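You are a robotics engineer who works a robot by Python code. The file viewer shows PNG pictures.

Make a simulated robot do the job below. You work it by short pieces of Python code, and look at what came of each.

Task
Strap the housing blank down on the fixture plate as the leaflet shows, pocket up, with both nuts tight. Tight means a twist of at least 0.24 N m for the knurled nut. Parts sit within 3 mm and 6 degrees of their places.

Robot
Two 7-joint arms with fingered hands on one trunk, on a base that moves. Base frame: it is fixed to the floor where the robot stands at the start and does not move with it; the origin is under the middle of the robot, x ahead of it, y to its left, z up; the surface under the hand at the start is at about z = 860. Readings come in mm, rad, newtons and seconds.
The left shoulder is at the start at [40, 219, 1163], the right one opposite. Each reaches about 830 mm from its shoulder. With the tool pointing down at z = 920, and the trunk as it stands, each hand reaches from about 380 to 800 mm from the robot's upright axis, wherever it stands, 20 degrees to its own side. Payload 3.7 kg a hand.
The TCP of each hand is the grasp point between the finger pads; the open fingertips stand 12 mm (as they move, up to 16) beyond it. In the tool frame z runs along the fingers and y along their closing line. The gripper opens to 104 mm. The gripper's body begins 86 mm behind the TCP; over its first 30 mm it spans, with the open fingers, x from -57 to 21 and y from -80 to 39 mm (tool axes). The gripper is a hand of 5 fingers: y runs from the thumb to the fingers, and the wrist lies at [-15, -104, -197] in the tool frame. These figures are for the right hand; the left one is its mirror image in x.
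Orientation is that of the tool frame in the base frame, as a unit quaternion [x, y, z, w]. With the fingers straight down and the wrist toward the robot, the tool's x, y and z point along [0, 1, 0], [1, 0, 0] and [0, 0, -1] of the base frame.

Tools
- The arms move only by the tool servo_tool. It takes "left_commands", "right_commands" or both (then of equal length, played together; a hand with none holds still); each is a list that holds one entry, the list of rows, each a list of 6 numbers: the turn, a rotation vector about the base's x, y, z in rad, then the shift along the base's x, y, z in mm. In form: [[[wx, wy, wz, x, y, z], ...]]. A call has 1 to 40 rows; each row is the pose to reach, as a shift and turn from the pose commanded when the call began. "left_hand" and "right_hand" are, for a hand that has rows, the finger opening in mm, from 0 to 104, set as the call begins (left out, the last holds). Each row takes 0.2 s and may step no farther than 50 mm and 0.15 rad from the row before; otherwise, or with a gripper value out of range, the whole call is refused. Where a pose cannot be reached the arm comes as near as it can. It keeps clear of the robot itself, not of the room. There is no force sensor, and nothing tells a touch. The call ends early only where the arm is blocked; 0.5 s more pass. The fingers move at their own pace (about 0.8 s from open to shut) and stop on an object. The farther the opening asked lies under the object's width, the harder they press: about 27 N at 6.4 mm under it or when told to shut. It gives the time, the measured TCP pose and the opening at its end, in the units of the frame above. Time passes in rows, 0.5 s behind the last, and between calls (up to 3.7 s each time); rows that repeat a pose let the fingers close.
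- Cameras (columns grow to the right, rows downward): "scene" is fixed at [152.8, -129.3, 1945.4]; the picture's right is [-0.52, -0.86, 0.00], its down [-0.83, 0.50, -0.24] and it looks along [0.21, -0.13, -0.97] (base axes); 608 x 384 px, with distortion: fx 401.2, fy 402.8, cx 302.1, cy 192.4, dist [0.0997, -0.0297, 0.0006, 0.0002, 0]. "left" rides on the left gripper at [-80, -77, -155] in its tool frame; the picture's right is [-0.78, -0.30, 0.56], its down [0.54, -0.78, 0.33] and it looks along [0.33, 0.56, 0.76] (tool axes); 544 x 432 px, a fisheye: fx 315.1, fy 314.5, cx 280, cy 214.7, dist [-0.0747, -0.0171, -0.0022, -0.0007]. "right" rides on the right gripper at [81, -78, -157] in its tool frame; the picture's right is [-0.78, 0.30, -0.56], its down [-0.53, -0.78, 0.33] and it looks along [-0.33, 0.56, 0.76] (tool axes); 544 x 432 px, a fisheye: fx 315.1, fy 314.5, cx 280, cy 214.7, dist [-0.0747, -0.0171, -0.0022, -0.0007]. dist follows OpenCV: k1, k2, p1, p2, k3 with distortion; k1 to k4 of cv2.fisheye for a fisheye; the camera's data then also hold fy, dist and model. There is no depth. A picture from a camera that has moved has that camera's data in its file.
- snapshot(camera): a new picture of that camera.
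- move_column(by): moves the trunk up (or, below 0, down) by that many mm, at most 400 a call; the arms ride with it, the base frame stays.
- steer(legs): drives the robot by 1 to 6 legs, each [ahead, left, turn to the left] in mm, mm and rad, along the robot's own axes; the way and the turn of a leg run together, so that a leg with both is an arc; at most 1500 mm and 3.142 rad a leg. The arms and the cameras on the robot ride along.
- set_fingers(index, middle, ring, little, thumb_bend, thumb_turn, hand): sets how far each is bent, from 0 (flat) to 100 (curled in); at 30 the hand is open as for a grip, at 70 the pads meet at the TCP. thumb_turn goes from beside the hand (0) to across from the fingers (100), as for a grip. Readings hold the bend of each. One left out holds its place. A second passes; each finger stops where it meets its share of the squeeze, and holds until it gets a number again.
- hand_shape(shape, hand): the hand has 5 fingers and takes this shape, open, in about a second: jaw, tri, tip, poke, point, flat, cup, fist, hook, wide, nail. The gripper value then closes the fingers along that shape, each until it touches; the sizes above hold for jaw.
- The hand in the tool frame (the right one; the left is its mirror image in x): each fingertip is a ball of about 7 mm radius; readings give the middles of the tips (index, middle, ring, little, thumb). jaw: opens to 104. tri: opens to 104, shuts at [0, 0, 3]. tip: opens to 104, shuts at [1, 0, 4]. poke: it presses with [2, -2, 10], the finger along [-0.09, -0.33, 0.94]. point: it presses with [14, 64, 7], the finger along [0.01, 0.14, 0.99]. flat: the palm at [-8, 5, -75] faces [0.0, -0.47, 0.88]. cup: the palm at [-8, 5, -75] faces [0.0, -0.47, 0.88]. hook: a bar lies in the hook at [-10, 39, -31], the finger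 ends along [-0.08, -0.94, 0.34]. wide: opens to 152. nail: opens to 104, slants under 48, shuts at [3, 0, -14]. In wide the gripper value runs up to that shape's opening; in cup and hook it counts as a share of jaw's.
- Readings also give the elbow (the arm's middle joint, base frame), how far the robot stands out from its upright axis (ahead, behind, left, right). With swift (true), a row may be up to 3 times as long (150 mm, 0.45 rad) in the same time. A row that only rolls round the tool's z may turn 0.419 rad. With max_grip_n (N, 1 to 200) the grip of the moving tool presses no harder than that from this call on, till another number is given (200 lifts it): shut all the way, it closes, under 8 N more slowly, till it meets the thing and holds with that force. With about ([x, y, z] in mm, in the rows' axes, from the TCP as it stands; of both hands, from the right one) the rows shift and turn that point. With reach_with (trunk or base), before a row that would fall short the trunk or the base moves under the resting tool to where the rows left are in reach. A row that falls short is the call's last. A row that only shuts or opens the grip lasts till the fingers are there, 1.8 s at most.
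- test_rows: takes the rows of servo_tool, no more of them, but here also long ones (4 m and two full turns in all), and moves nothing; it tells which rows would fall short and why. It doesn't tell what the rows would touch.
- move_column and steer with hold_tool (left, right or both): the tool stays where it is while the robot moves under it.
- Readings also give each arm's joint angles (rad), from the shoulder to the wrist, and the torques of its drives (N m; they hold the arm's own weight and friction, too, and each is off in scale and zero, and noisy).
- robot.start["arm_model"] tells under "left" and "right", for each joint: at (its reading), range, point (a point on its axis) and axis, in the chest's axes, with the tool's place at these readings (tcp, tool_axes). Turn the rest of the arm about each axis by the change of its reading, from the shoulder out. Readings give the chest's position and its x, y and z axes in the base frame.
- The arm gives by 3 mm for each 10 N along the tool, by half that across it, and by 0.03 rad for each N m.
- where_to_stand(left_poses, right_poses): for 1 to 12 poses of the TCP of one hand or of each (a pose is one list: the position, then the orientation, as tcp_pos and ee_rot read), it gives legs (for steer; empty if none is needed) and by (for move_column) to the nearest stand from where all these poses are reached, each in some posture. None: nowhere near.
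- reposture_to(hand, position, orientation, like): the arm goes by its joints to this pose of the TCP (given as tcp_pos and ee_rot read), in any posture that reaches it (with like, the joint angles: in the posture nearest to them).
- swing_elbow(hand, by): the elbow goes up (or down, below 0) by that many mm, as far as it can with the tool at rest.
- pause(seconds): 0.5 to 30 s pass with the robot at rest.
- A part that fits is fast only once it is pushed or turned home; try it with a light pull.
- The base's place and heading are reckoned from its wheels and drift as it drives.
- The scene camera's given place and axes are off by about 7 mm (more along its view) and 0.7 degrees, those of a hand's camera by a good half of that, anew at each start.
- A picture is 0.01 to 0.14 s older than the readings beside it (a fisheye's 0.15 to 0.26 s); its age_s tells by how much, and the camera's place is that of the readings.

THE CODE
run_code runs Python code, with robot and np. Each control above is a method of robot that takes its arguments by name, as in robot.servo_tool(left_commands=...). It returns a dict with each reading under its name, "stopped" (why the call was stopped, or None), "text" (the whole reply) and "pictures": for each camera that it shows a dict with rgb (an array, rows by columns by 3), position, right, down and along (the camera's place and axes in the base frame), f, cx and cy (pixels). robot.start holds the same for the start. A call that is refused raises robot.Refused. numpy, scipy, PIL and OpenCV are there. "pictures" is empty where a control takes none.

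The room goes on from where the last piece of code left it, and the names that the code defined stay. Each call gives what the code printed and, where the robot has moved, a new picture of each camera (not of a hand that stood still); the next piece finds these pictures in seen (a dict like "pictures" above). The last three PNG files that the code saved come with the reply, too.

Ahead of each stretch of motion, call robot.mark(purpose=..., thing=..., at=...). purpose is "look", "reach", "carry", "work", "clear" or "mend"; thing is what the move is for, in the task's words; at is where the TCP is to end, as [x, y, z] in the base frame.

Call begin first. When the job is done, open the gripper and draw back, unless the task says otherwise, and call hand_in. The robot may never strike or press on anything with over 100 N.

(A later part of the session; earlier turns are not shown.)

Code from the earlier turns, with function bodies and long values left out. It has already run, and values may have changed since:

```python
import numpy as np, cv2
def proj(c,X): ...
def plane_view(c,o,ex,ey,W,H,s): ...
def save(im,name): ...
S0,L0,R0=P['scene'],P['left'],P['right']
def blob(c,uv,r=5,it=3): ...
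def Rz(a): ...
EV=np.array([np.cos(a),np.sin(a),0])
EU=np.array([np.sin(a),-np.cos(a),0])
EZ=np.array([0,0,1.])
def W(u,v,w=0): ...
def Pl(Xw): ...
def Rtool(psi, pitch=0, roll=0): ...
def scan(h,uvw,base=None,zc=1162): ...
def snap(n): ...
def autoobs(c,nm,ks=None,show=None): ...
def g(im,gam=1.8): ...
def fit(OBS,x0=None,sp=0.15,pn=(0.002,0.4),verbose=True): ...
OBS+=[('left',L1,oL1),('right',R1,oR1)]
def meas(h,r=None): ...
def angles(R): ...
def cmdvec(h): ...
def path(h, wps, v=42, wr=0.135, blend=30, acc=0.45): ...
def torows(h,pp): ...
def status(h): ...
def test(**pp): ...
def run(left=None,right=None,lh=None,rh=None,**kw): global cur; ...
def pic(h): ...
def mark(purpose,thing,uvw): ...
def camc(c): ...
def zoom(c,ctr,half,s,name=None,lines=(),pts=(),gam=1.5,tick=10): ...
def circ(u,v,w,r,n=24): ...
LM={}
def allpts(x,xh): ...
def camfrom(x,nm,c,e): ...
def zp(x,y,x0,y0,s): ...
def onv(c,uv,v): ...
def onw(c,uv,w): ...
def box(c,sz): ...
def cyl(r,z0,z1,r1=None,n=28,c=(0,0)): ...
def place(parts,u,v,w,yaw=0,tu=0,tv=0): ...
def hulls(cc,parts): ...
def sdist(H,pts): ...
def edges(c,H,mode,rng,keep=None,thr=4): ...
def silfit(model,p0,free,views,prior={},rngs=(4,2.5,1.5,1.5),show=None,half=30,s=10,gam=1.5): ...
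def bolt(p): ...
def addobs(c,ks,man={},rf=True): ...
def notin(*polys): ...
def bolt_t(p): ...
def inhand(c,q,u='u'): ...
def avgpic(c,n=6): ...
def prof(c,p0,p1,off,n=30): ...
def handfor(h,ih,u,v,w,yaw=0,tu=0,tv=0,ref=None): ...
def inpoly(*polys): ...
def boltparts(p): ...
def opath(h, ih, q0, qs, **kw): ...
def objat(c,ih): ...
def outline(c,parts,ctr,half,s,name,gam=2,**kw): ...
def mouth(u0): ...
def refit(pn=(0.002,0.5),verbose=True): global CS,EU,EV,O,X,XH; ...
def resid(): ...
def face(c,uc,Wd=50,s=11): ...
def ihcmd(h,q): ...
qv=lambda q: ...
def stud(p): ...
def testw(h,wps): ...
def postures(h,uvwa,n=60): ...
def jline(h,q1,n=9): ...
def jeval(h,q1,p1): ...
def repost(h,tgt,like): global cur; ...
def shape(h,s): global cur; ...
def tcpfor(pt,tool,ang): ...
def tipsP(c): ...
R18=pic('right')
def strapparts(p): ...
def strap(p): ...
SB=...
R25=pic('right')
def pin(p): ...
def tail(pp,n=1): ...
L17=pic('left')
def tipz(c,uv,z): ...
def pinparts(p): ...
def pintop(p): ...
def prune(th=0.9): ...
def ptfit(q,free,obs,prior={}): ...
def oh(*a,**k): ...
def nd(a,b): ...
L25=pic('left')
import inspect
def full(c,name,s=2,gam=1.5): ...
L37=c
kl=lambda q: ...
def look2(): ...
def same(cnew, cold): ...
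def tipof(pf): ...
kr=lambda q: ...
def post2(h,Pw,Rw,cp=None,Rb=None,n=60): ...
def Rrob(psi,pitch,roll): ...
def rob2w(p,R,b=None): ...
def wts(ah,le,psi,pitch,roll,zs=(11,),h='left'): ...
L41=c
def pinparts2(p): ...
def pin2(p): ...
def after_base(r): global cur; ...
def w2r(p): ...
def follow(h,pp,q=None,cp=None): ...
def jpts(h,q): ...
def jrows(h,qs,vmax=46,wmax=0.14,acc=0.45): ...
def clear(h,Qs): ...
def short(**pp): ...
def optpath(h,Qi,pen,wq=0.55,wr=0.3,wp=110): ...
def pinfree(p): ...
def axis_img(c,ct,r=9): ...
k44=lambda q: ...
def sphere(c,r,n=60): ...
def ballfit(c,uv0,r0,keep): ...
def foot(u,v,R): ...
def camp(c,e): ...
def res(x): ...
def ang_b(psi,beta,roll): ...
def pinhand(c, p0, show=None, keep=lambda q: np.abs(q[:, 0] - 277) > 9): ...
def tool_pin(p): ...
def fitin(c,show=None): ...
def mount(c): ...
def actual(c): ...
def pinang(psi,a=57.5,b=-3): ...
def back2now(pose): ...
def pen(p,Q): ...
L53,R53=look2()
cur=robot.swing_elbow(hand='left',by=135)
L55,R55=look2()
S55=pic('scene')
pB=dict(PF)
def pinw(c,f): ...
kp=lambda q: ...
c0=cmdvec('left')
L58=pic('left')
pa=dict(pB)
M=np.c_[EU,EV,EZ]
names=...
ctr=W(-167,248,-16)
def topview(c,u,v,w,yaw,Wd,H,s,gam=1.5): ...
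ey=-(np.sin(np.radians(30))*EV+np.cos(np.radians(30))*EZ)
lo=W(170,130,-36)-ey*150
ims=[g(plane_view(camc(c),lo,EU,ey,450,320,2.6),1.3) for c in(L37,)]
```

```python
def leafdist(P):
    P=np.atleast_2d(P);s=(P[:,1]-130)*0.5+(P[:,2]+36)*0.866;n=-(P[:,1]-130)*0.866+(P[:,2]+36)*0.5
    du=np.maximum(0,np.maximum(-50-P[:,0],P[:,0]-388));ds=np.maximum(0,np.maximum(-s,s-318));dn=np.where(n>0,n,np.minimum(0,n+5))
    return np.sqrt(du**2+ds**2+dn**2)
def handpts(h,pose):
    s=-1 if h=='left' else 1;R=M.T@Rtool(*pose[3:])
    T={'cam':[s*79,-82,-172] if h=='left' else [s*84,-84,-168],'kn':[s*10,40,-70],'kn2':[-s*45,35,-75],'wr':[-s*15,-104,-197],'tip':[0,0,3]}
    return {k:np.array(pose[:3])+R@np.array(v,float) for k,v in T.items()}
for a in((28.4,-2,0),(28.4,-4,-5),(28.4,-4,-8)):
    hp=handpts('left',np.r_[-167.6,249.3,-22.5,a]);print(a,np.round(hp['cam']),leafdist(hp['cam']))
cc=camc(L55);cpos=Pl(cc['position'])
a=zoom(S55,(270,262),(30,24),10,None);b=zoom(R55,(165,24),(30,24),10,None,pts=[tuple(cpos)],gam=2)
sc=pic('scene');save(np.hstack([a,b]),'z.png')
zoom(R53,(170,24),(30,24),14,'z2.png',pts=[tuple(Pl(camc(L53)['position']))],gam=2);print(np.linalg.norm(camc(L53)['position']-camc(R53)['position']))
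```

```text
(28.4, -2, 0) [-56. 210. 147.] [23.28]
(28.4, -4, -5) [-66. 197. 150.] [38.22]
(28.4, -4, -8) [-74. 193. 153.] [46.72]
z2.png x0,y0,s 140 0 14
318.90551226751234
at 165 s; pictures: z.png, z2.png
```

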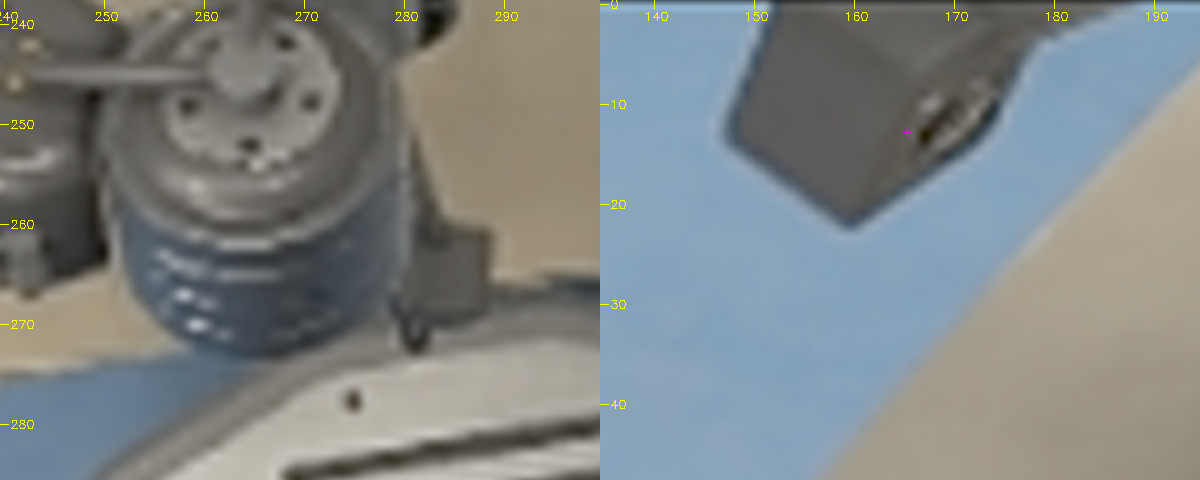

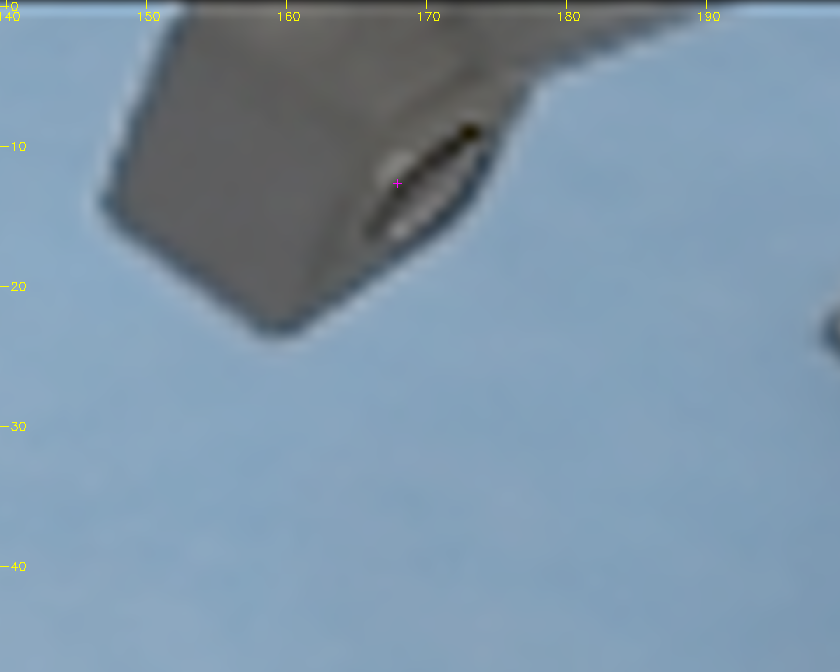

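```python
BK=dict(u=-167.6,v=249.3,w=-36.3,yaw=28.4)
gr=np.array([-167.6,249.3,-22.5,28.4,-3,-5]);hv=gr+[3,-6,42,0,0,0]
c0=cmdvec('left')
pp=path('left',[dict(p=c0+[1,-6,42,0,0,0],v=25),(-50,20,112,-38,-4,28),(-145,190,78,18,-3,-3),dict(p=hv,v=30)],blend=40)
print(len(pp));
for p in pp[::2]:
    hp=handpts('left',p);print(np.round(p),{k:round(float(leafdist(v)[0])) for k,v in hp.items()},np.round(hp['cam']))
print(short(left=np.vstack([pp,[(hv+gr)/2,gr]])))
for o in follow('left',pp)[::3]:print(np.round(o[0],2),np.round(o[2]),np.round(o[3]))
```

```text
19
[-30.  -4.  19. -65.  -5.  57.] {'cam': 347, 'kn': 201, 'kn2': 206, 'wr': 363, 'tip': 142} [ -44. -209.   40.]
[-32.  -5.  60. -61.  -5.  53.] {'cam': 362, 'kn': 218, 'kn2': 221, 'wr': 384, 'tip': 162} [ -32. -208.   95.]
[-40.   6.  85. -51.  -5.  42.] {'cam': 369, 'kn': 211, 'kn2': 208, 'wr': 385, 'tip': 165} [  -8. -185.  156.]
[-51.  23. 103. -40.  -4.  31.] {'cam': 360, 'kn': 193, 'kn2': 188, 'wr': 373, 'tip': 160} [   7. -147.  204.]
[-69.  54. 105. -27.  -4.  22.] {'cam': 324, 'kn': 155, 'kn2': 154, 'wr': 341, 'tip': 136} [ 10. -91. 230.]
[-92.  95.  97. -13.  -4.  14.] {'cam': 269, 'kn': 106, 'kn2': 124, 'wr': 297, 'tip': 104} [  1. -22. 239.]
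[-115.  137.   89.    0.   -3.    7.] {'cam': 214, 'kn': 77, 'kn2': 124, 'wr': 258, 'tip': 86} [-16.  45. 245.]
[-139.  180.   77.   14.   -3.   -1.] {'cam': 158, 'kn': 90, 'kn2': 145, 'wr': 223, 'tip': 89} [-42. 110. 245.]
[-158.  225.   39.   25.   -3.   -4.] {'cam': 89, 'kn': 124, 'kn2': 167, 'wr': 173, 'tip': 116} [-60. 171. 212.]
[-165.  243.   20.   28.   -3.   -5.] {'cam': 61, 'kn': 141, 'kn2': 177, 'wr': 152, 'tip': 133} [-65. 194. 193.]
every row is in reach
[ 1.12  0.32 -1.68  2.16 -0.08 -1.49  0.33] [-365. -123.  129.] [ -79. -191.  132.]
[ 1.18  0.25 -1.44  2.17  0.21 -1.69  0.35] [-345. -109.  150.] [ -65. -173.  212.]
[ 1.18  0.2  -1.18  2.03  0.43 -1.83  0.48] [-329. -105.  154.] [ -61. -122.  273.]
[ 1.15  0.2  -1.02  1.82  0.44 -1.84  0.64] [-331. -107.  148.] [-78. -51. 287.]
[ 1.13  0.2  -0.91  1.59  0.39 -1.77  0.82] [-331. -109.  143.] [-107.   21.  280.]
[ 1.11  0.16 -0.82  1.29  0.28 -1.63  1.04] [-320. -109.  140.] [-134.   89.  251.]
[ 1.12  0.1  -0.83  1.04  0.21 -1.47  1.13] [-301. -107.  141.] [-138.  127.  209.]
at 165 s; pictures: scene
```

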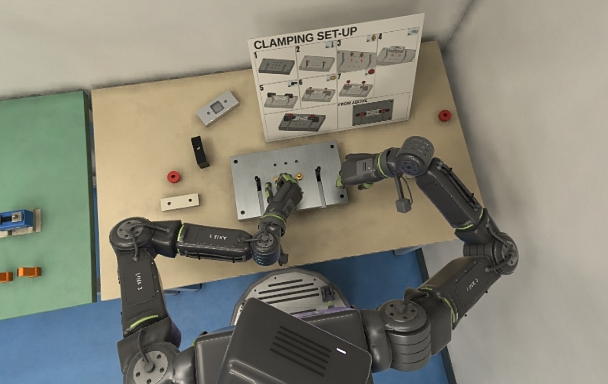

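```python
mark('reach','housing blank',gr)
run(left=pp,lh=60)
shape('left','tri')
L59=pic('left');avgpic(L59,4);R59=pic('right');avgpic(R59,4)
def blankparts(p): return [box((0,0,10),(p.get('L',116),p.get('Wd',50),20))]
def blank(p): return place(blankparts(p),p['u'],p['v'],p['w'],p['yaw'],p.get('tu',0),p.get('tv',0))
outline(L59,blank(BK),(290,265),(110,80),4,'l.png',gam=1.5,pts=[tuple(Pl(LM['kh1'])),tuple(Pl(LM['kh2']))],tick=20);status('left')
```

```text
t 169.5 rows 19 stopped None
["left joints allow a turn about the tool's z of: [1.571, -0.524]"]
left at [-164.25  243.97   18.23] [28.43 -2.99 -5.  ] err [ 0.35  0.67 -1.27] [-0.01 -0.01  0.03] gap 57.9 elbow [-306. -108.  149.] q [1.148, 0.119, -0.888, 1.028, 0.26, -1.459, 1.161]
[[-8.1, 56.6, 4.3], [9.4, 53.0, 5.4], [24.4, -6.5, -55.2], [37.0, -7.6, -62.1], [0.1, -59.8, 2.4]] [31.0, 35.0, 95.0, 96.0, 33.0, 98.0] 100.8
l.png [180 185] 4
left at [-164.31  243.84   18.33] [28.43 -3.07 -4.93] err [ 0.29  0.54 -1.17] [0.03 0.1  0.03] gap 100.8 elbow [-308. -107.  148.] q [1.148, 0.12, -0.89, 1.03, 0.26, -1.459, 1.161]
at 170 s; pictures: scene, left, l.png
```

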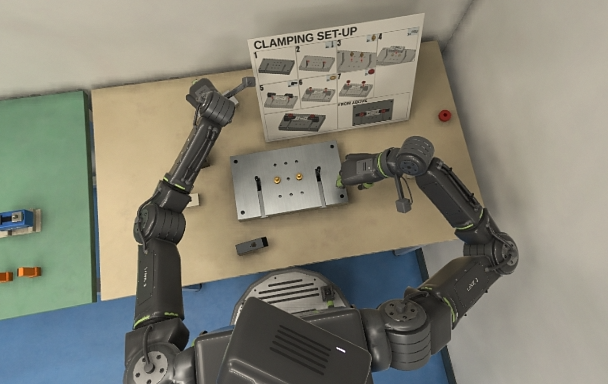

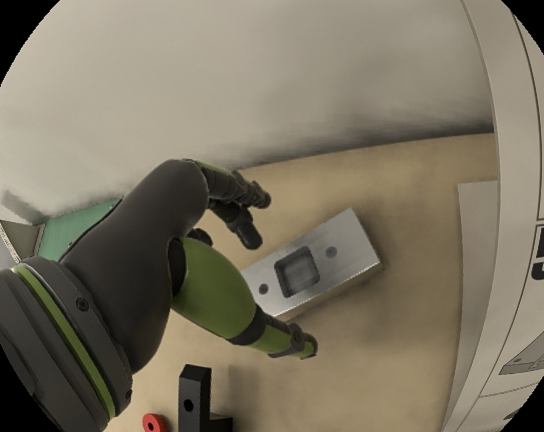

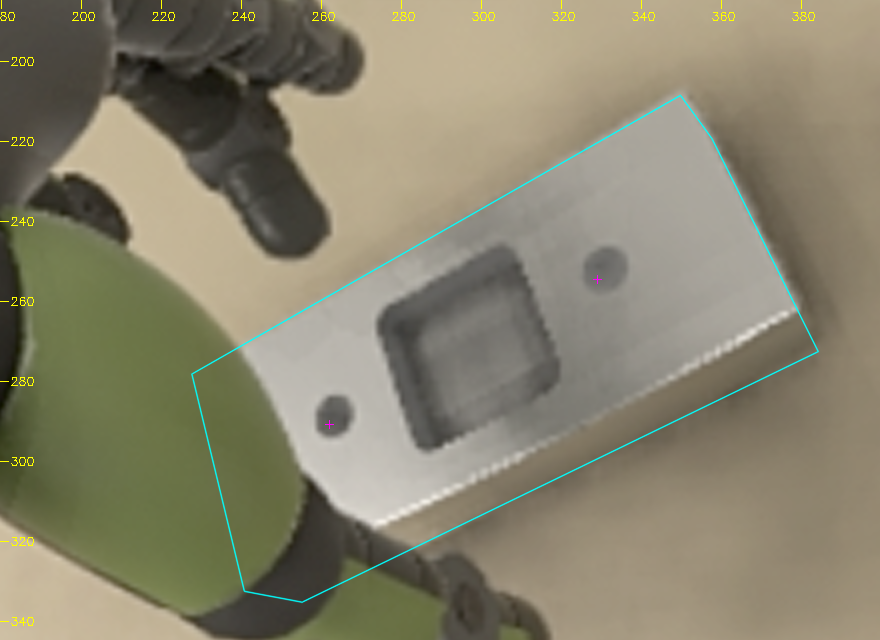

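```python
L59=pic('left');avgpic(L59,4)
r=robot.test_rows(left_commands=[[[0,0,0,0,0,0]]]);print(r['text'])
h1,h2=blob(L59,(263,288.5),8,5),blob(L59,(331,252),8,5);a,b=onw(L59,h1,-16.3),onw(L59,h2,-16.3);print(a,b,(a+b)/2,np.linalg.norm(a-b),np.degrees(np.arctan2(*(b-a)[1::-1])))
zoom(L59,(290,265),(110,110),4,'l.png',gam=1.8,pts=[tuple(t) for t in tipsP(L59)],tick=20);
```

```text
every row is in reach
left fingertips at the last pose, as now bent (base frame): [[773.0, -187.0, 914.0], [767.0, -171.0, 911.0], [701.0, -159.0, 966.0], [698.0, -147.0, 972.0], [657.0, -196.0, 909.0]]
[-192.61  236.71  -16.3 ] [-140.3   265.83  -16.3 ] [-166.45  251.27  -16.3 ] 59.8743328634949 29.1015750328845
l.png x0,y0,s 180 155 4
at 170 s; pictures: scene, l.png
```

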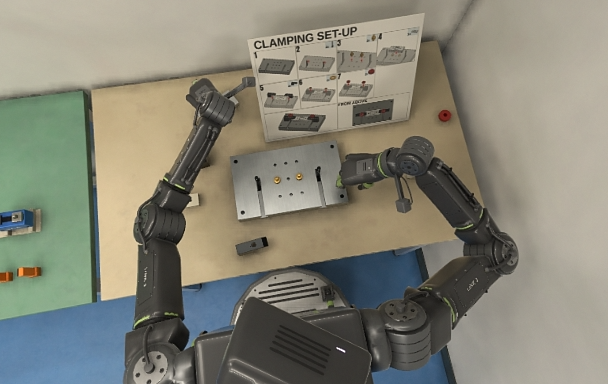

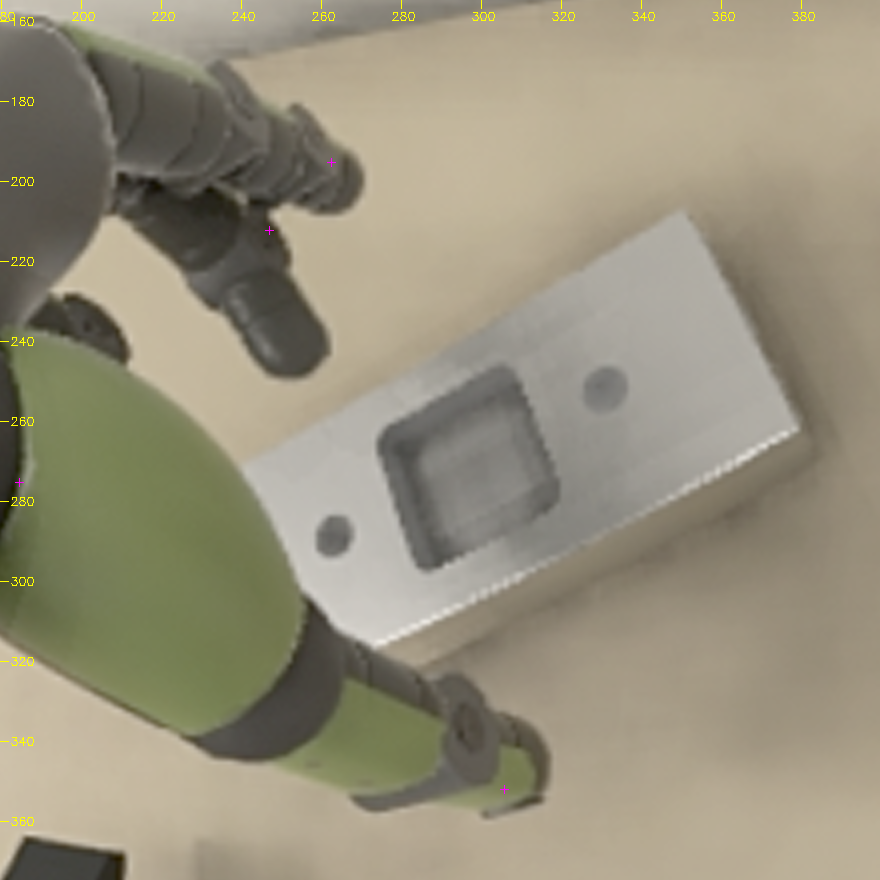

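```python
gr=tcpfor((-166.9,250.5,-24.6),(-0.5,-1,3.5),(28.8,-3,-5))-[0.3,0.5,-1.0,0,0,0];print(gr)
run(left=tail(path('left',[gr],v=18)),lh=66)
L60=pic('left');avgpic(L60,4);print(L60['tips'][[0,1,4]])
h1,h2=blob(L60,proj(camc(L60),W(-192.8,236.2,-16.3)),9,6),blob(L60,proj(camc(L60),W(-140.5,265.2,-16.3)),9,6);a,b=onw(L60,h1,-16.3),onw(L60,h2,-16.3);print(h1,h2,(a+b)/2,np.linalg.norm(a-b),np.degrees(np.arctan2(*(b-a)[1::-1])))
p_,Ra=actual(L60);print('centre in tool',Ra.T@(W(*((a+b)/2))-p_))
zoom(L60,(290,265),(110,90),4,'l.png',gam=1.8,pts=[tuple(t) for t in tipsP(L60)]+[h1,h2],tick=20);
```

```text
[-168.3   250.33  -20.11   28.8    -3.     -5.  ]
t 172.1 rows 6 stopped None
["left joints allow a turn about the tool's z of: [1.571, -0.524]"]
left at [-167.67  249.95  -21.57] [29.   -3.06 -4.78] err [ 0.63 -0.38 -1.46] [-0.05  0.22  0.21] gap 68.3 elbow [-302. -112.  142.] q [1.117, 0.105, -0.927, 0.937, 0.246, -1.354, 1.192]
[[ -7.6  40.    4.6]
 [  9.1  39.7   4.1]
 [ -0.5 -41.8   3.5]]
[238.13 280.02] [311.71 241.65] [-165.98  253.71  -16.3 ] 56.395485559639546 27.494460127254058
centre in tool [-2.74  0.29 -3.63]
l.png x0,y0,s 180 175 4
at 172 s; pictures: scene, left, l.png
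```

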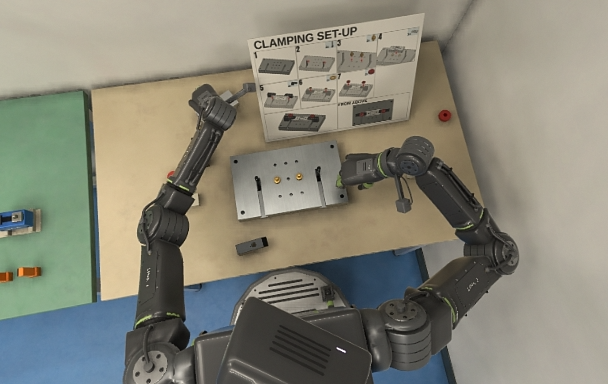

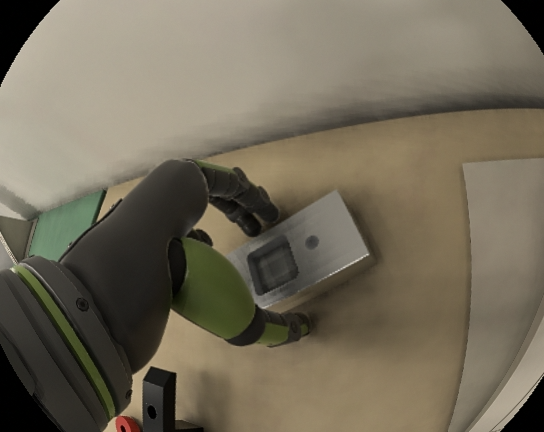

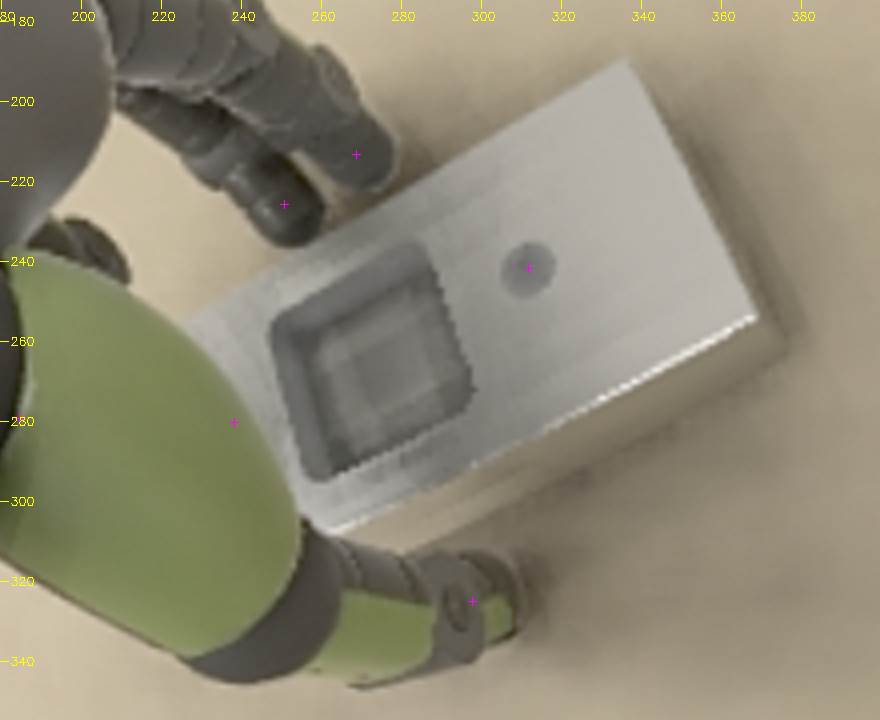

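```python
print(onw(L60,h2,-16.3))
c0=cmdvec('left')
run(left=[c0],lh=0,max_grip_n=22)
L61=pic('left');avgpic(L61,4);print(L61['tips'][[0,1,4]])
mark('carry','housing blank',(0,0,25))
run(left=tail(path('left',[c0+[1,-8,30,0,0,0]],v=14)))
L62=pic('left');avgpic(L62,4);print(L62['tips'][[0,1,4]])
save(np.vstack([zoom(c,(300,252),(95,70),5,gam=1.6,tick=20) for c in(L61,L62)]),'l.png')
```

```text
[-140.97  266.73  -16.3 ]
t 173.8 rows 1 stopped None
["left joints allow a turn about the tool's z of: [1.571, -0.524]"]
left at [-168.02  250.03  -21.77] [29.01 -2.83 -4.68] err [ 0.28 -0.29 -1.66] [-0.31  0.19  0.2 ] gap 41.9 elbow [-302. -112.  142.] q [1.117, 0.105, -0.927, 0.935, 0.248, -1.354, 1.192]
[[ -8.9  26.6   4.3]
 [  9.5  27.    2.9]
 [  0.1 -32.3   3.3]]
t 175.5 rows 6 stopped None
["left joints allow a turn about the tool's z of: [1.745, -0.698]"]
left at [-167.8   242.32    9.13] [28.92 -3.06 -4.78] err [-0.5  -0.01 -0.76] [-0.05  0.23  0.12] gap 40.1 elbow [-311. -110.  145.] q [1.133, 0.129, -0.906, 1.037, 0.258, -1.45, 1.182]
[[ -8.3  26.8   4.2]
 [  9.5  27.    2.9]
 [  0.1 -32.3   3.3]]
at 176 s; pictures: scene, left, l.png
```

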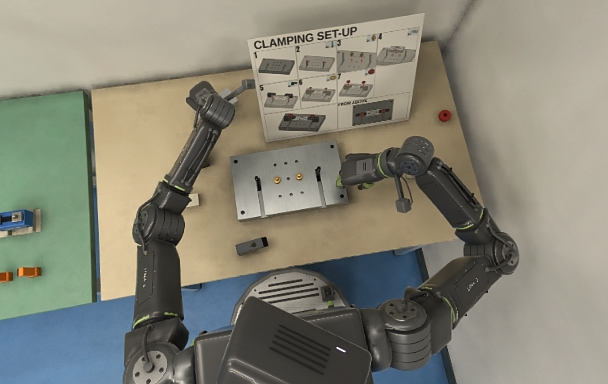

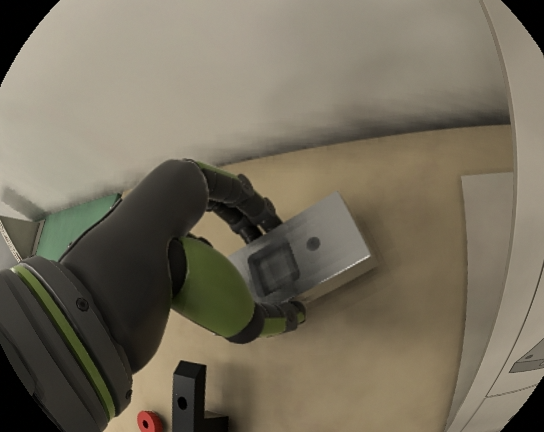

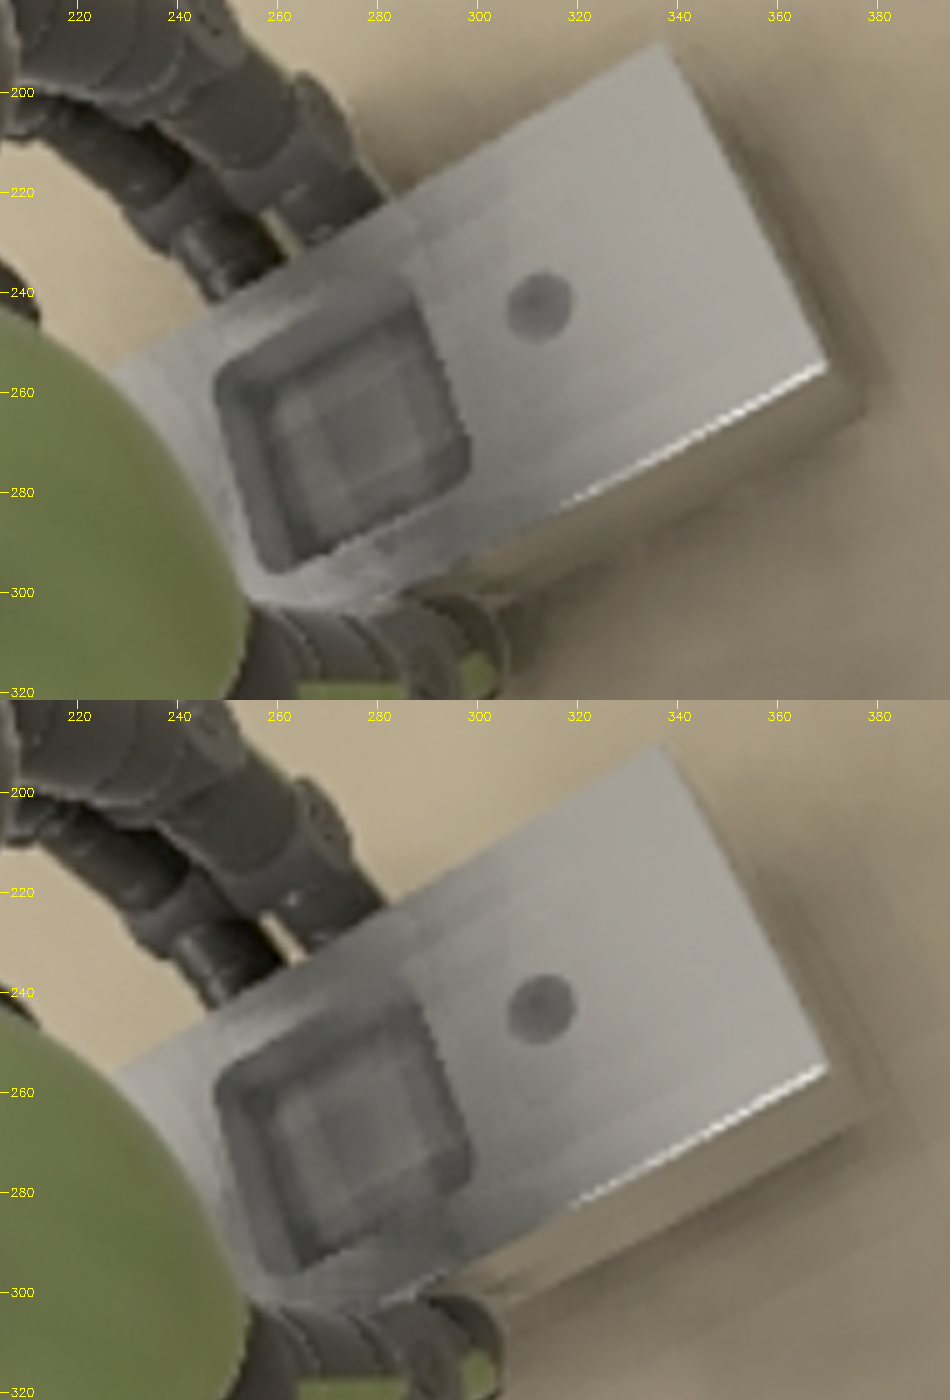

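```python
h2=blob(L61,(312.5,243),9,6);H2=onw(L61,h2,-16.3)
pts=[onw(L61,uv,-16.3) for uv in((336.3,189.7),(370.3,254.7),(227,255.7),(320,281.3))];print(H2,np.round(pts,1))
print([np.degrees(np.arctan2(*(pts[i]-pts[j])[1::-1])) for i,j in((0,2),(1,3),(0,1))])
```

```text
[-140.43  266.07  -16.3 ] [[-128.5  300.8  -16.3]
 [-104.   257.6  -16.3]
 [-205.4  257.7  -16.3]
 [-132.4  242.4  -16.3]]
[np.float64(29.239705688580546), np.float64(28.285804661130058), np.float64(119.5956008033342)]
at 176 s; pictures: none, as the robot has not moved
```

```python
qb=dict(u=-166.64,v=251.48,w=-36.3,yaw=29.1)
IHb=inhand(L61,qb);print(IHb[0],objat(L62,IHb))
hf=lambda *q:handfor('left',IHb,*q)
pp=tail(path('left',[hf(-140,180,32,22),hf(-70,80,72,8),hf(-2,4,66,0),dict(p=hf(0,0,31,0),v=18)],v=38,blend=35))
def objcorners(pose,ih,parts):
    R=M.T@Rtool(*pose[3:]);return np.array(pose[:3])+(np.vstack(parts)@ih[1].T+ih[0])@R.T
for p in pp:
    co=objcorners(p,IHb,blankparts({}));hp=handpts('left',p);ce=co.mean(0);Ro=M.T@Rtool(*p[3:])@IHb[1]
    ds=[np.linalg.norm(np.maximum(0,np.abs(Ro.T@(np.array([s*82,0,w])-ce))-[58,25,10]))-4.8 for s in(-1,1) for w in(20,40,58)]
    print(np.round(p),'leaf',round(leafdist(co).min()),round(min(leafdist(v)[0] for v in hp.values())),'stud',round(min(ds)))
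print(short(left=pp))
```

```text
[ 0.33 -2.59 15.78] {'u': np.float64(-166.2854208522885), 'v': np.float64(243.06371286643605), 'w': np.float64(-7.733039345121256), 'yaw': np.float64(29.03157979279892), 'tu': np.float64(0.0775318007369964), 'tv': np.float64(-0.1110706487111545)}
[-164.  235.   14.   28.   -3.   -5.] leaf 80 66 stud 215
[-156.  215.   27.   26.   -3.   -5.] leaf 55 92 stud 194
[-142.  185.   44.   22.   -3.   -5.] leaf 27 92 stud 162
[-123.  155.   58.   18.   -3.   -5.] leaf 24 77 stud 128
[-102.  125.   70.   14.   -3.   -5.] leaf 17 76 stud 95
[-81.  96.  81.  10.  -3.  -5.] leaf 51 92 stud 63
[-58.  67.  86.   6.  -3.  -5.] leaf 82 115 stud 34
[-32.  38.  84.   3.  -3.  -5.] leaf 109 138 stud 9
[-10.  13.  79.   1.  -3.  -5.] leaf 130 157 stud 12
[-2.  4. 63. -0. -3. -5.] leaf 131 157 stud 18
[-1.  2. 51. -0. -3. -5.] leaf 126 152 stud 19
[-1.  2. 47. -0. -3. -5.] leaf 124 151 stud 19
[-1.  2. 47. -0. -3. -5.] leaf 124 151 stud 19
every row is in reach
at 176 s; pictures: scene
```

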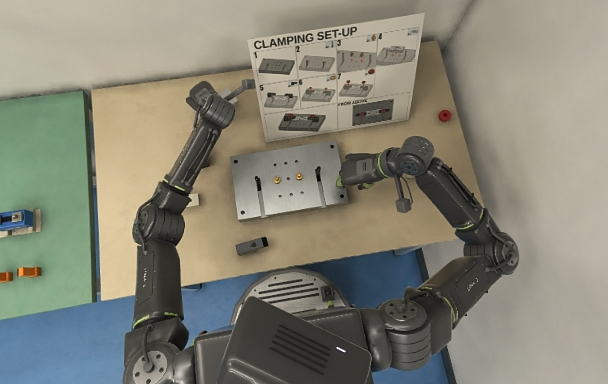

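```python
pp=tail(path('left',[hf(-156,168,38,22),hf(-80,70,78,8),hf(0,3,75,0),dict(p=hf(0,0,31,0),v=20)],v=38,blend=35))
mn=[1e3,1e3]
for p in pp:
    co=objcorners(p,IHb,blankparts({}));ce=co.mean(0);Ro=M.T@Rtool(*p[3:])@IHb[1]
    ds=[np.linalg.norm(np.maximum(0,np.abs(Ro.T@(np.array([s*82,0,w])-ce))-[58,25,10]))-4.8 for s in(-1,1) for w in(20,40,58)]
    mn=np.minimum(mn,[leafdist(co).min(),min(ds)])
print(mn);assert mn.min()>13
run(left=pp)
L63,R63=look2();full(L63,'l.png');zoom(R63,(310,170),(100,100),5,'r.png',gam=1.8,tick=20);
```

```text
[28.44 13.08]
t 178.4 rows 14 stopped None
["left joints allow a turn about the tool's z of: [4.189, -1.571]"]
left at [ 0.63  1.69 45.63] [-0.16 -3.14 -4.54] err [ 1.62 -0.06 -1.23] [ 0.12  0.24 -0.04] gap 39.6 elbow [-318. -100.  170.] q [1.25, 0.171, -1.365, 1.92, 0.592, -1.768, 1.557]
r.png x0,y0,s 210 70 5
at 178 s; pictures: scene, left, l.png, r.png
```

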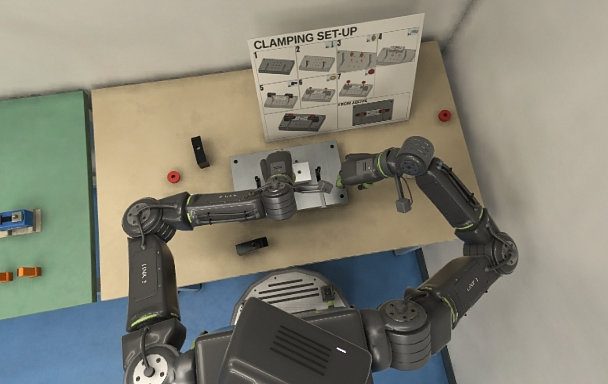

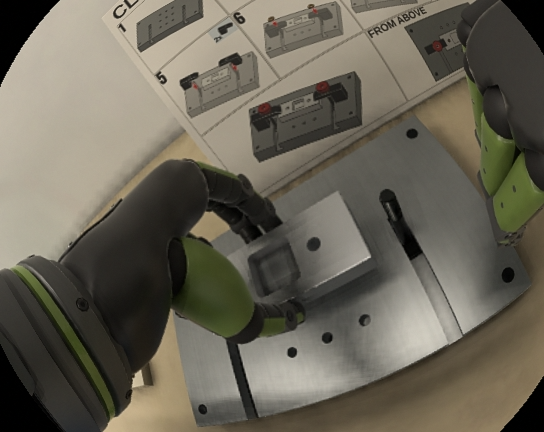

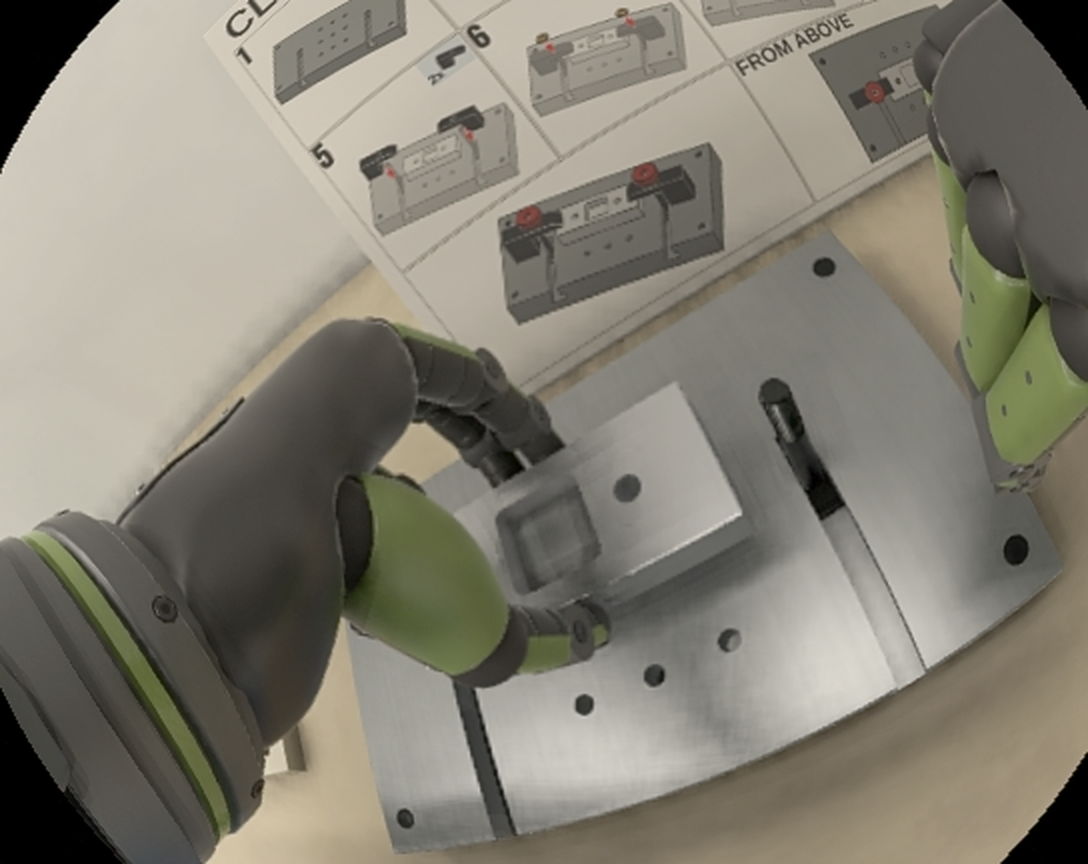

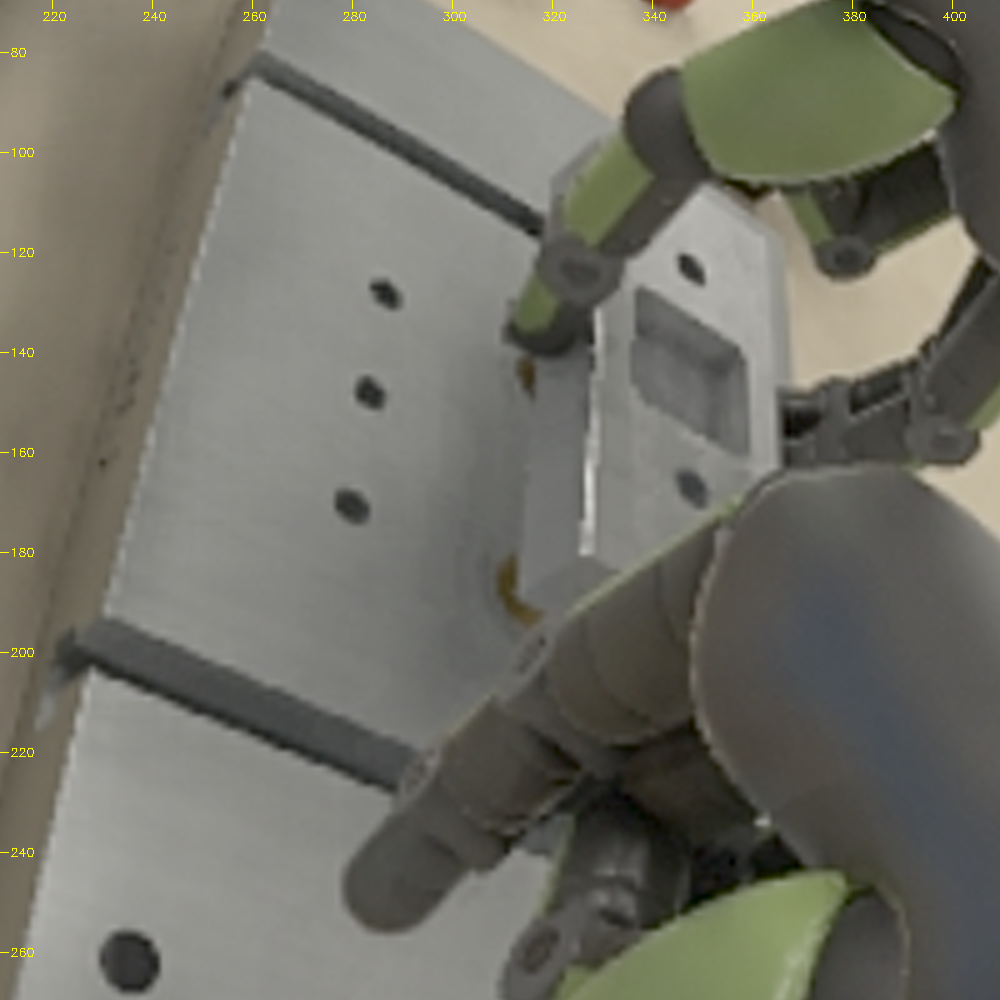

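```python
addobs(L63,['fl','fc','FL','FR','BR'],{},rf=False);addobs(R63,['fl','fc','fr','FR','FL'],{},rf=True);M=np.c_[EU,EV,EZ]
def blankfit(L,R,show=True):
    q=objat(L,IHb);print('by hand',{k:round(float(v),2) for k,v in q.items()})
    P=lambda pt:place([np.array([pt],float)],q['u'],q['v'],q['w'],q['yaw'],q['tu'],q['tv'])[0][0]
    obs=[(L,(30,0,20),blob(L,proj(camc(L),P((30,0,20))),9,6))]
    for s in(-30,30):
        uv=proj(camc(R),P((s,0,20)));obs.append((R,(s,0,20),blob(R,uv,5,6)))
    f=ptfit(q,['u','v','w','yaw','tu','tv'],obs,prior={'yaw':0.5,'tu':0.7,'tv':0.7})
    if show:
        top=[(x,y,20) for x,y in((-58,-25),(58,-25),(58,25),(-58,25),(-58,-25))];ln=[[Pl(p) for p in place([np.array(top,float)],*qv(f))[0]]]
        a=outline(L,blank(f),(300,250),(85,70),4,None,gam=1.6,lines=ln,pts=[obs[0][2]],tick=20);b=outline(R,blank(f),(335,150),(60,70),4,None,gam=1.8,lines=ln,pts=[o[2] for o in obs[1:]],tick=20);save(np.hstack([a,b]),'z.png')
    return f
fb=blankfit(L63,R63)
```

```text
plate [ 429.73 -255.85  895.25   -0.36   29.93   44.95  134.86   71.99    0.15] -20.58 [148.74  89.  ] sd [0.35 0.34 0.37]
left [ 0.32 -0.55 -0.13] [  4.24   0.07 -11.81] sd [0.04 0.04 0.04] [0.31 0.3  0.39]
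right [ 0.05  0.34 -0.24] [-0.77 -2.82 -3.09] sd [0.04 0.04 0.04] [0.28 0.33 0.43]
cost 336.6 last noise [-0.04 -0.01 -0.02] [-0.44  0.23  0.11] {'fl': [0.2, -0.2], 'fc': [0.1, -0.1], 'fr': [0.0, -0.3], 'FL': [-0.1, 0.6], 'FR': [-0.2, 0.2]}
by hand {'u': -0.21, 'v': 0.21, 'w': 31.75, 'yaw': 0.04, 'tu': 0.23, 'tv': 0.11}
{'u': -0.42, 'v': -0.46, 'w': 31.01, 'yaw': 0.2, 'tu': 0.23, 'tv': 0.17} [ 0.1  0.3  0.1  0.2  0.3 -0.   0.2  0.   0. ]
at 178 s; pictures: z.png
```

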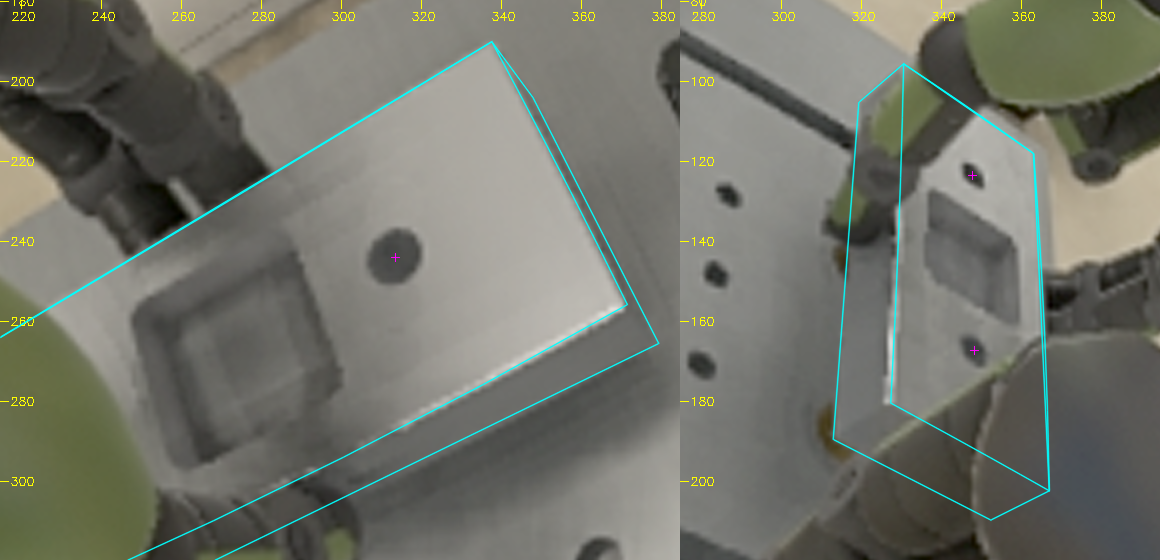

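```python
IHb=inhand(L63,fb)
c0=cmdvec('left');mark('work','housing blank',c0+[0,0,-21,0,0,0])
run(left=[c0+[0.4,0.3,d,-0.15,0,0] for d in(-3,-7,-10.5,-14,-14)])
L64,R64=look2();addobs(L64,['fl','fc','FL','FR','BR'],{},rf=False);addobs(R64,['fl','fc','fr','FR','FL'],{},rf=False);refit(verbose=False);M=np.c_[EU,EV,EZ]
fb=blankfit(L64,R64);print(cur['left_joint torques'])
```

```text
t 179.6 rows 5 stopped None
["left joints allow a turn about the tool's z of: [4.189, -1.571]"]
left at [-0.64  1.86 31.45] [-0.11 -3.26 -4.76] err [ 0.34  0.27 -1.53] [0.25 0.01 0.11] gap 39.6 elbow [-322. -104.  163.] q [1.227, 0.173, -1.384, 1.908, 0.564, -1.745, 1.559]
by hand {'u': 0.14, 'v': 0.25, 'w': 15.39, 'yaw': 0.08, 'tu': 0.19, 'tv': -0.18}
{'u': 0.01, 'v': 0.31, 'w': 15.62, 'yaw': 0.05, 'tu': 0.19, 'tv': 0.1} [ 0.  -0.  -0.1  0.1  0.1 -0.2 -0.  -0.   0.2]
[10.59, -1.73, 5.99, 1.4, -0.84, 0.34, -0.01]
at 180 s; pictures: scene, left, z.png
```

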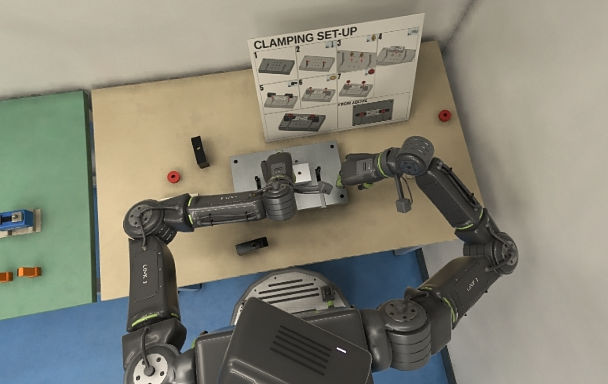

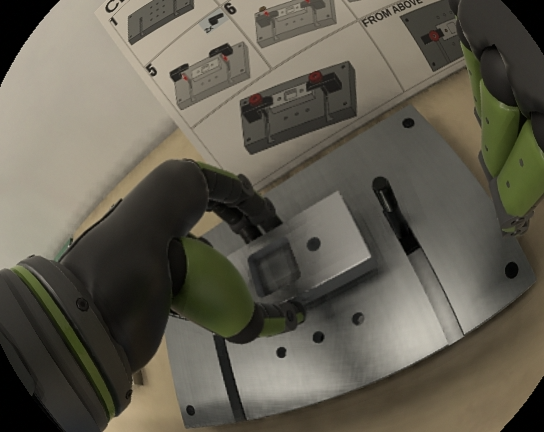

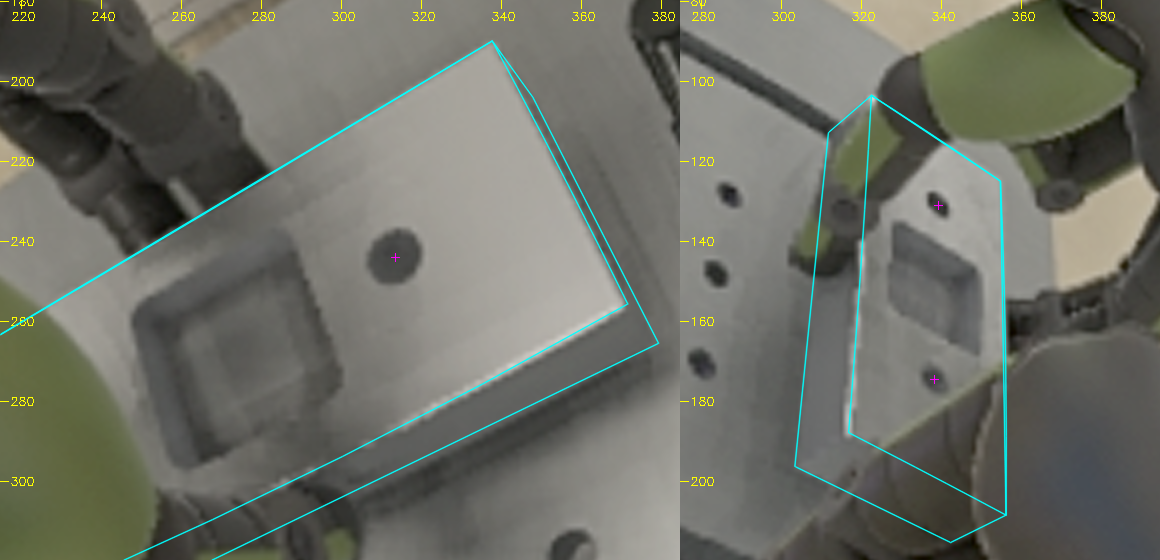

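```python
c0=cmdvec('left')
run(left=[c0+[0,-0.2,d,0,0,0] for d in(-3,-6,-7.8,-7.8)])
L65,R65=look2();addobs(L65,['fl','fc','FL','FR','BR'],{},rf=False);addobs(R65,['fl','fc','fr','FR','FL'],{},rf=False);refit(verbose=False);M=np.c_[EU,EV,EZ]
fb=blankfit(L65,R65)
def best(h,pose,n=40,cp=None):
    Q,Ps,m=post2(h,W(*pose[:3]),Rtool(*pose[3:]),cp=cp,n=n)
    if not len(Q):return None
    j=m.argmax();return round(float(m[j]),2),np.round(Q[j],2).tolist(),np.round(Pl(Ps[j,3])).tolist()
for h in('left','right'):
    for psi,pit,roll in((7,0,0),(7,0,8),(7,0,15),(7,6,8),(187,0,0),(97,0,0),(-83,0,0)):
        print(h,psi,pit,roll,best(h,(-130,-164,-5,psi,pit,roll)))
```

```text
t 180.5 rows 4 stopped None
["left joints allow a turn about the tool's z of: [4.189, -1.571]"]
left at [-1.44  1.71 25.77] [-0.11 -3.26 -4.76] err [-0.39  0.73  0.47] [0.25 0.01 0.11] gap 39.6 elbow [-320. -103.  164.] q [1.22, 0.18, -1.405, 1.906, 0.553, -1.728, 1.573]
by hand {'u': 0.09, 'v': -0.5, 'w': 8.39, 'yaw': 0.13, 'tu': 0.18, 'tv': -0.1}
{'u': -0.01, 'v': -0.68, 'w': 9.56, 'yaw': 0.05, 'tu': 0.18, 'tv': -0.08} [-0.  -0.  -0.1 -0.1  0.   0.1 -0.1  0.   0. ]
left 7 0 0 None
left 7 0 8 None
left 7 0 15 (0.12, [1.72, 0.05, -2.01, 2.39, 1.14, -1.83, 2.41], [-283.0, -87.0, 308.0])
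left 7 6 8 (0.08, [1.88, 0.12, -2.09, 2.44, -1.99, 1.53, -0.7], [-308.0, -97.0, 355.0])
left 187 0 0 (0.49, [1.78, 0.38, -2.07, 1.91, 2.33, -1.2, -1.84], [-387.0, -105.0, 321.0])
left 97 0 0 (0.24, [1.91, -0.05, -2.12, 2.01, 1.97, -1.52, -2.76], [-252.0, -101.0, 365.0])
left -83 0 0 (0.11, [0.25, 0.28, -0.38, 2.41, 0.97, -1.89, -0.42], [-369.0, -309.0, -24.0])
right 7 0 0 (0.26, [1.55, -0.03, -1.86, 2.26, 0.85, -1.74, 2.2], [122.0, -89.0, 258.0])
right 7 0 8 (0.18, [1.31, 0.11, -1.74, 2.33, 0.61, -1.81, 2.06], [169.0, -99.0, 185.0])
right 7 0 15 (0.13, [-0.13, -0.26, -0.86, 2.38, -0.47, -1.76, 0.45], [52.0, -431.0, -32.0])
right 7 6 8 (0.22, [2.05, -0.12, -2.15, 2.29, -2.18, 1.09, -0.59], [96.0, -122.0, 403.0])
right 187 0 0 (0.35, [1.67, -0.06, -1.93, 1.53, 2.34, -1.37, -1.91], [116.0, -90.0, 294.0])
right 97 0 0 (0.39, [1.29, 0.42, -1.57, 2.13, 1.29, -0.96, -0.0], [265.0, -121.0, 186.0])
right -83 0 0 (0.07, [1.58, -0.3, -1.83, 1.65, -1.42, 1.94, 0.26], [39.0, -107.0, 267.0])
at 181 s; pictures: scene, left, z.png
```

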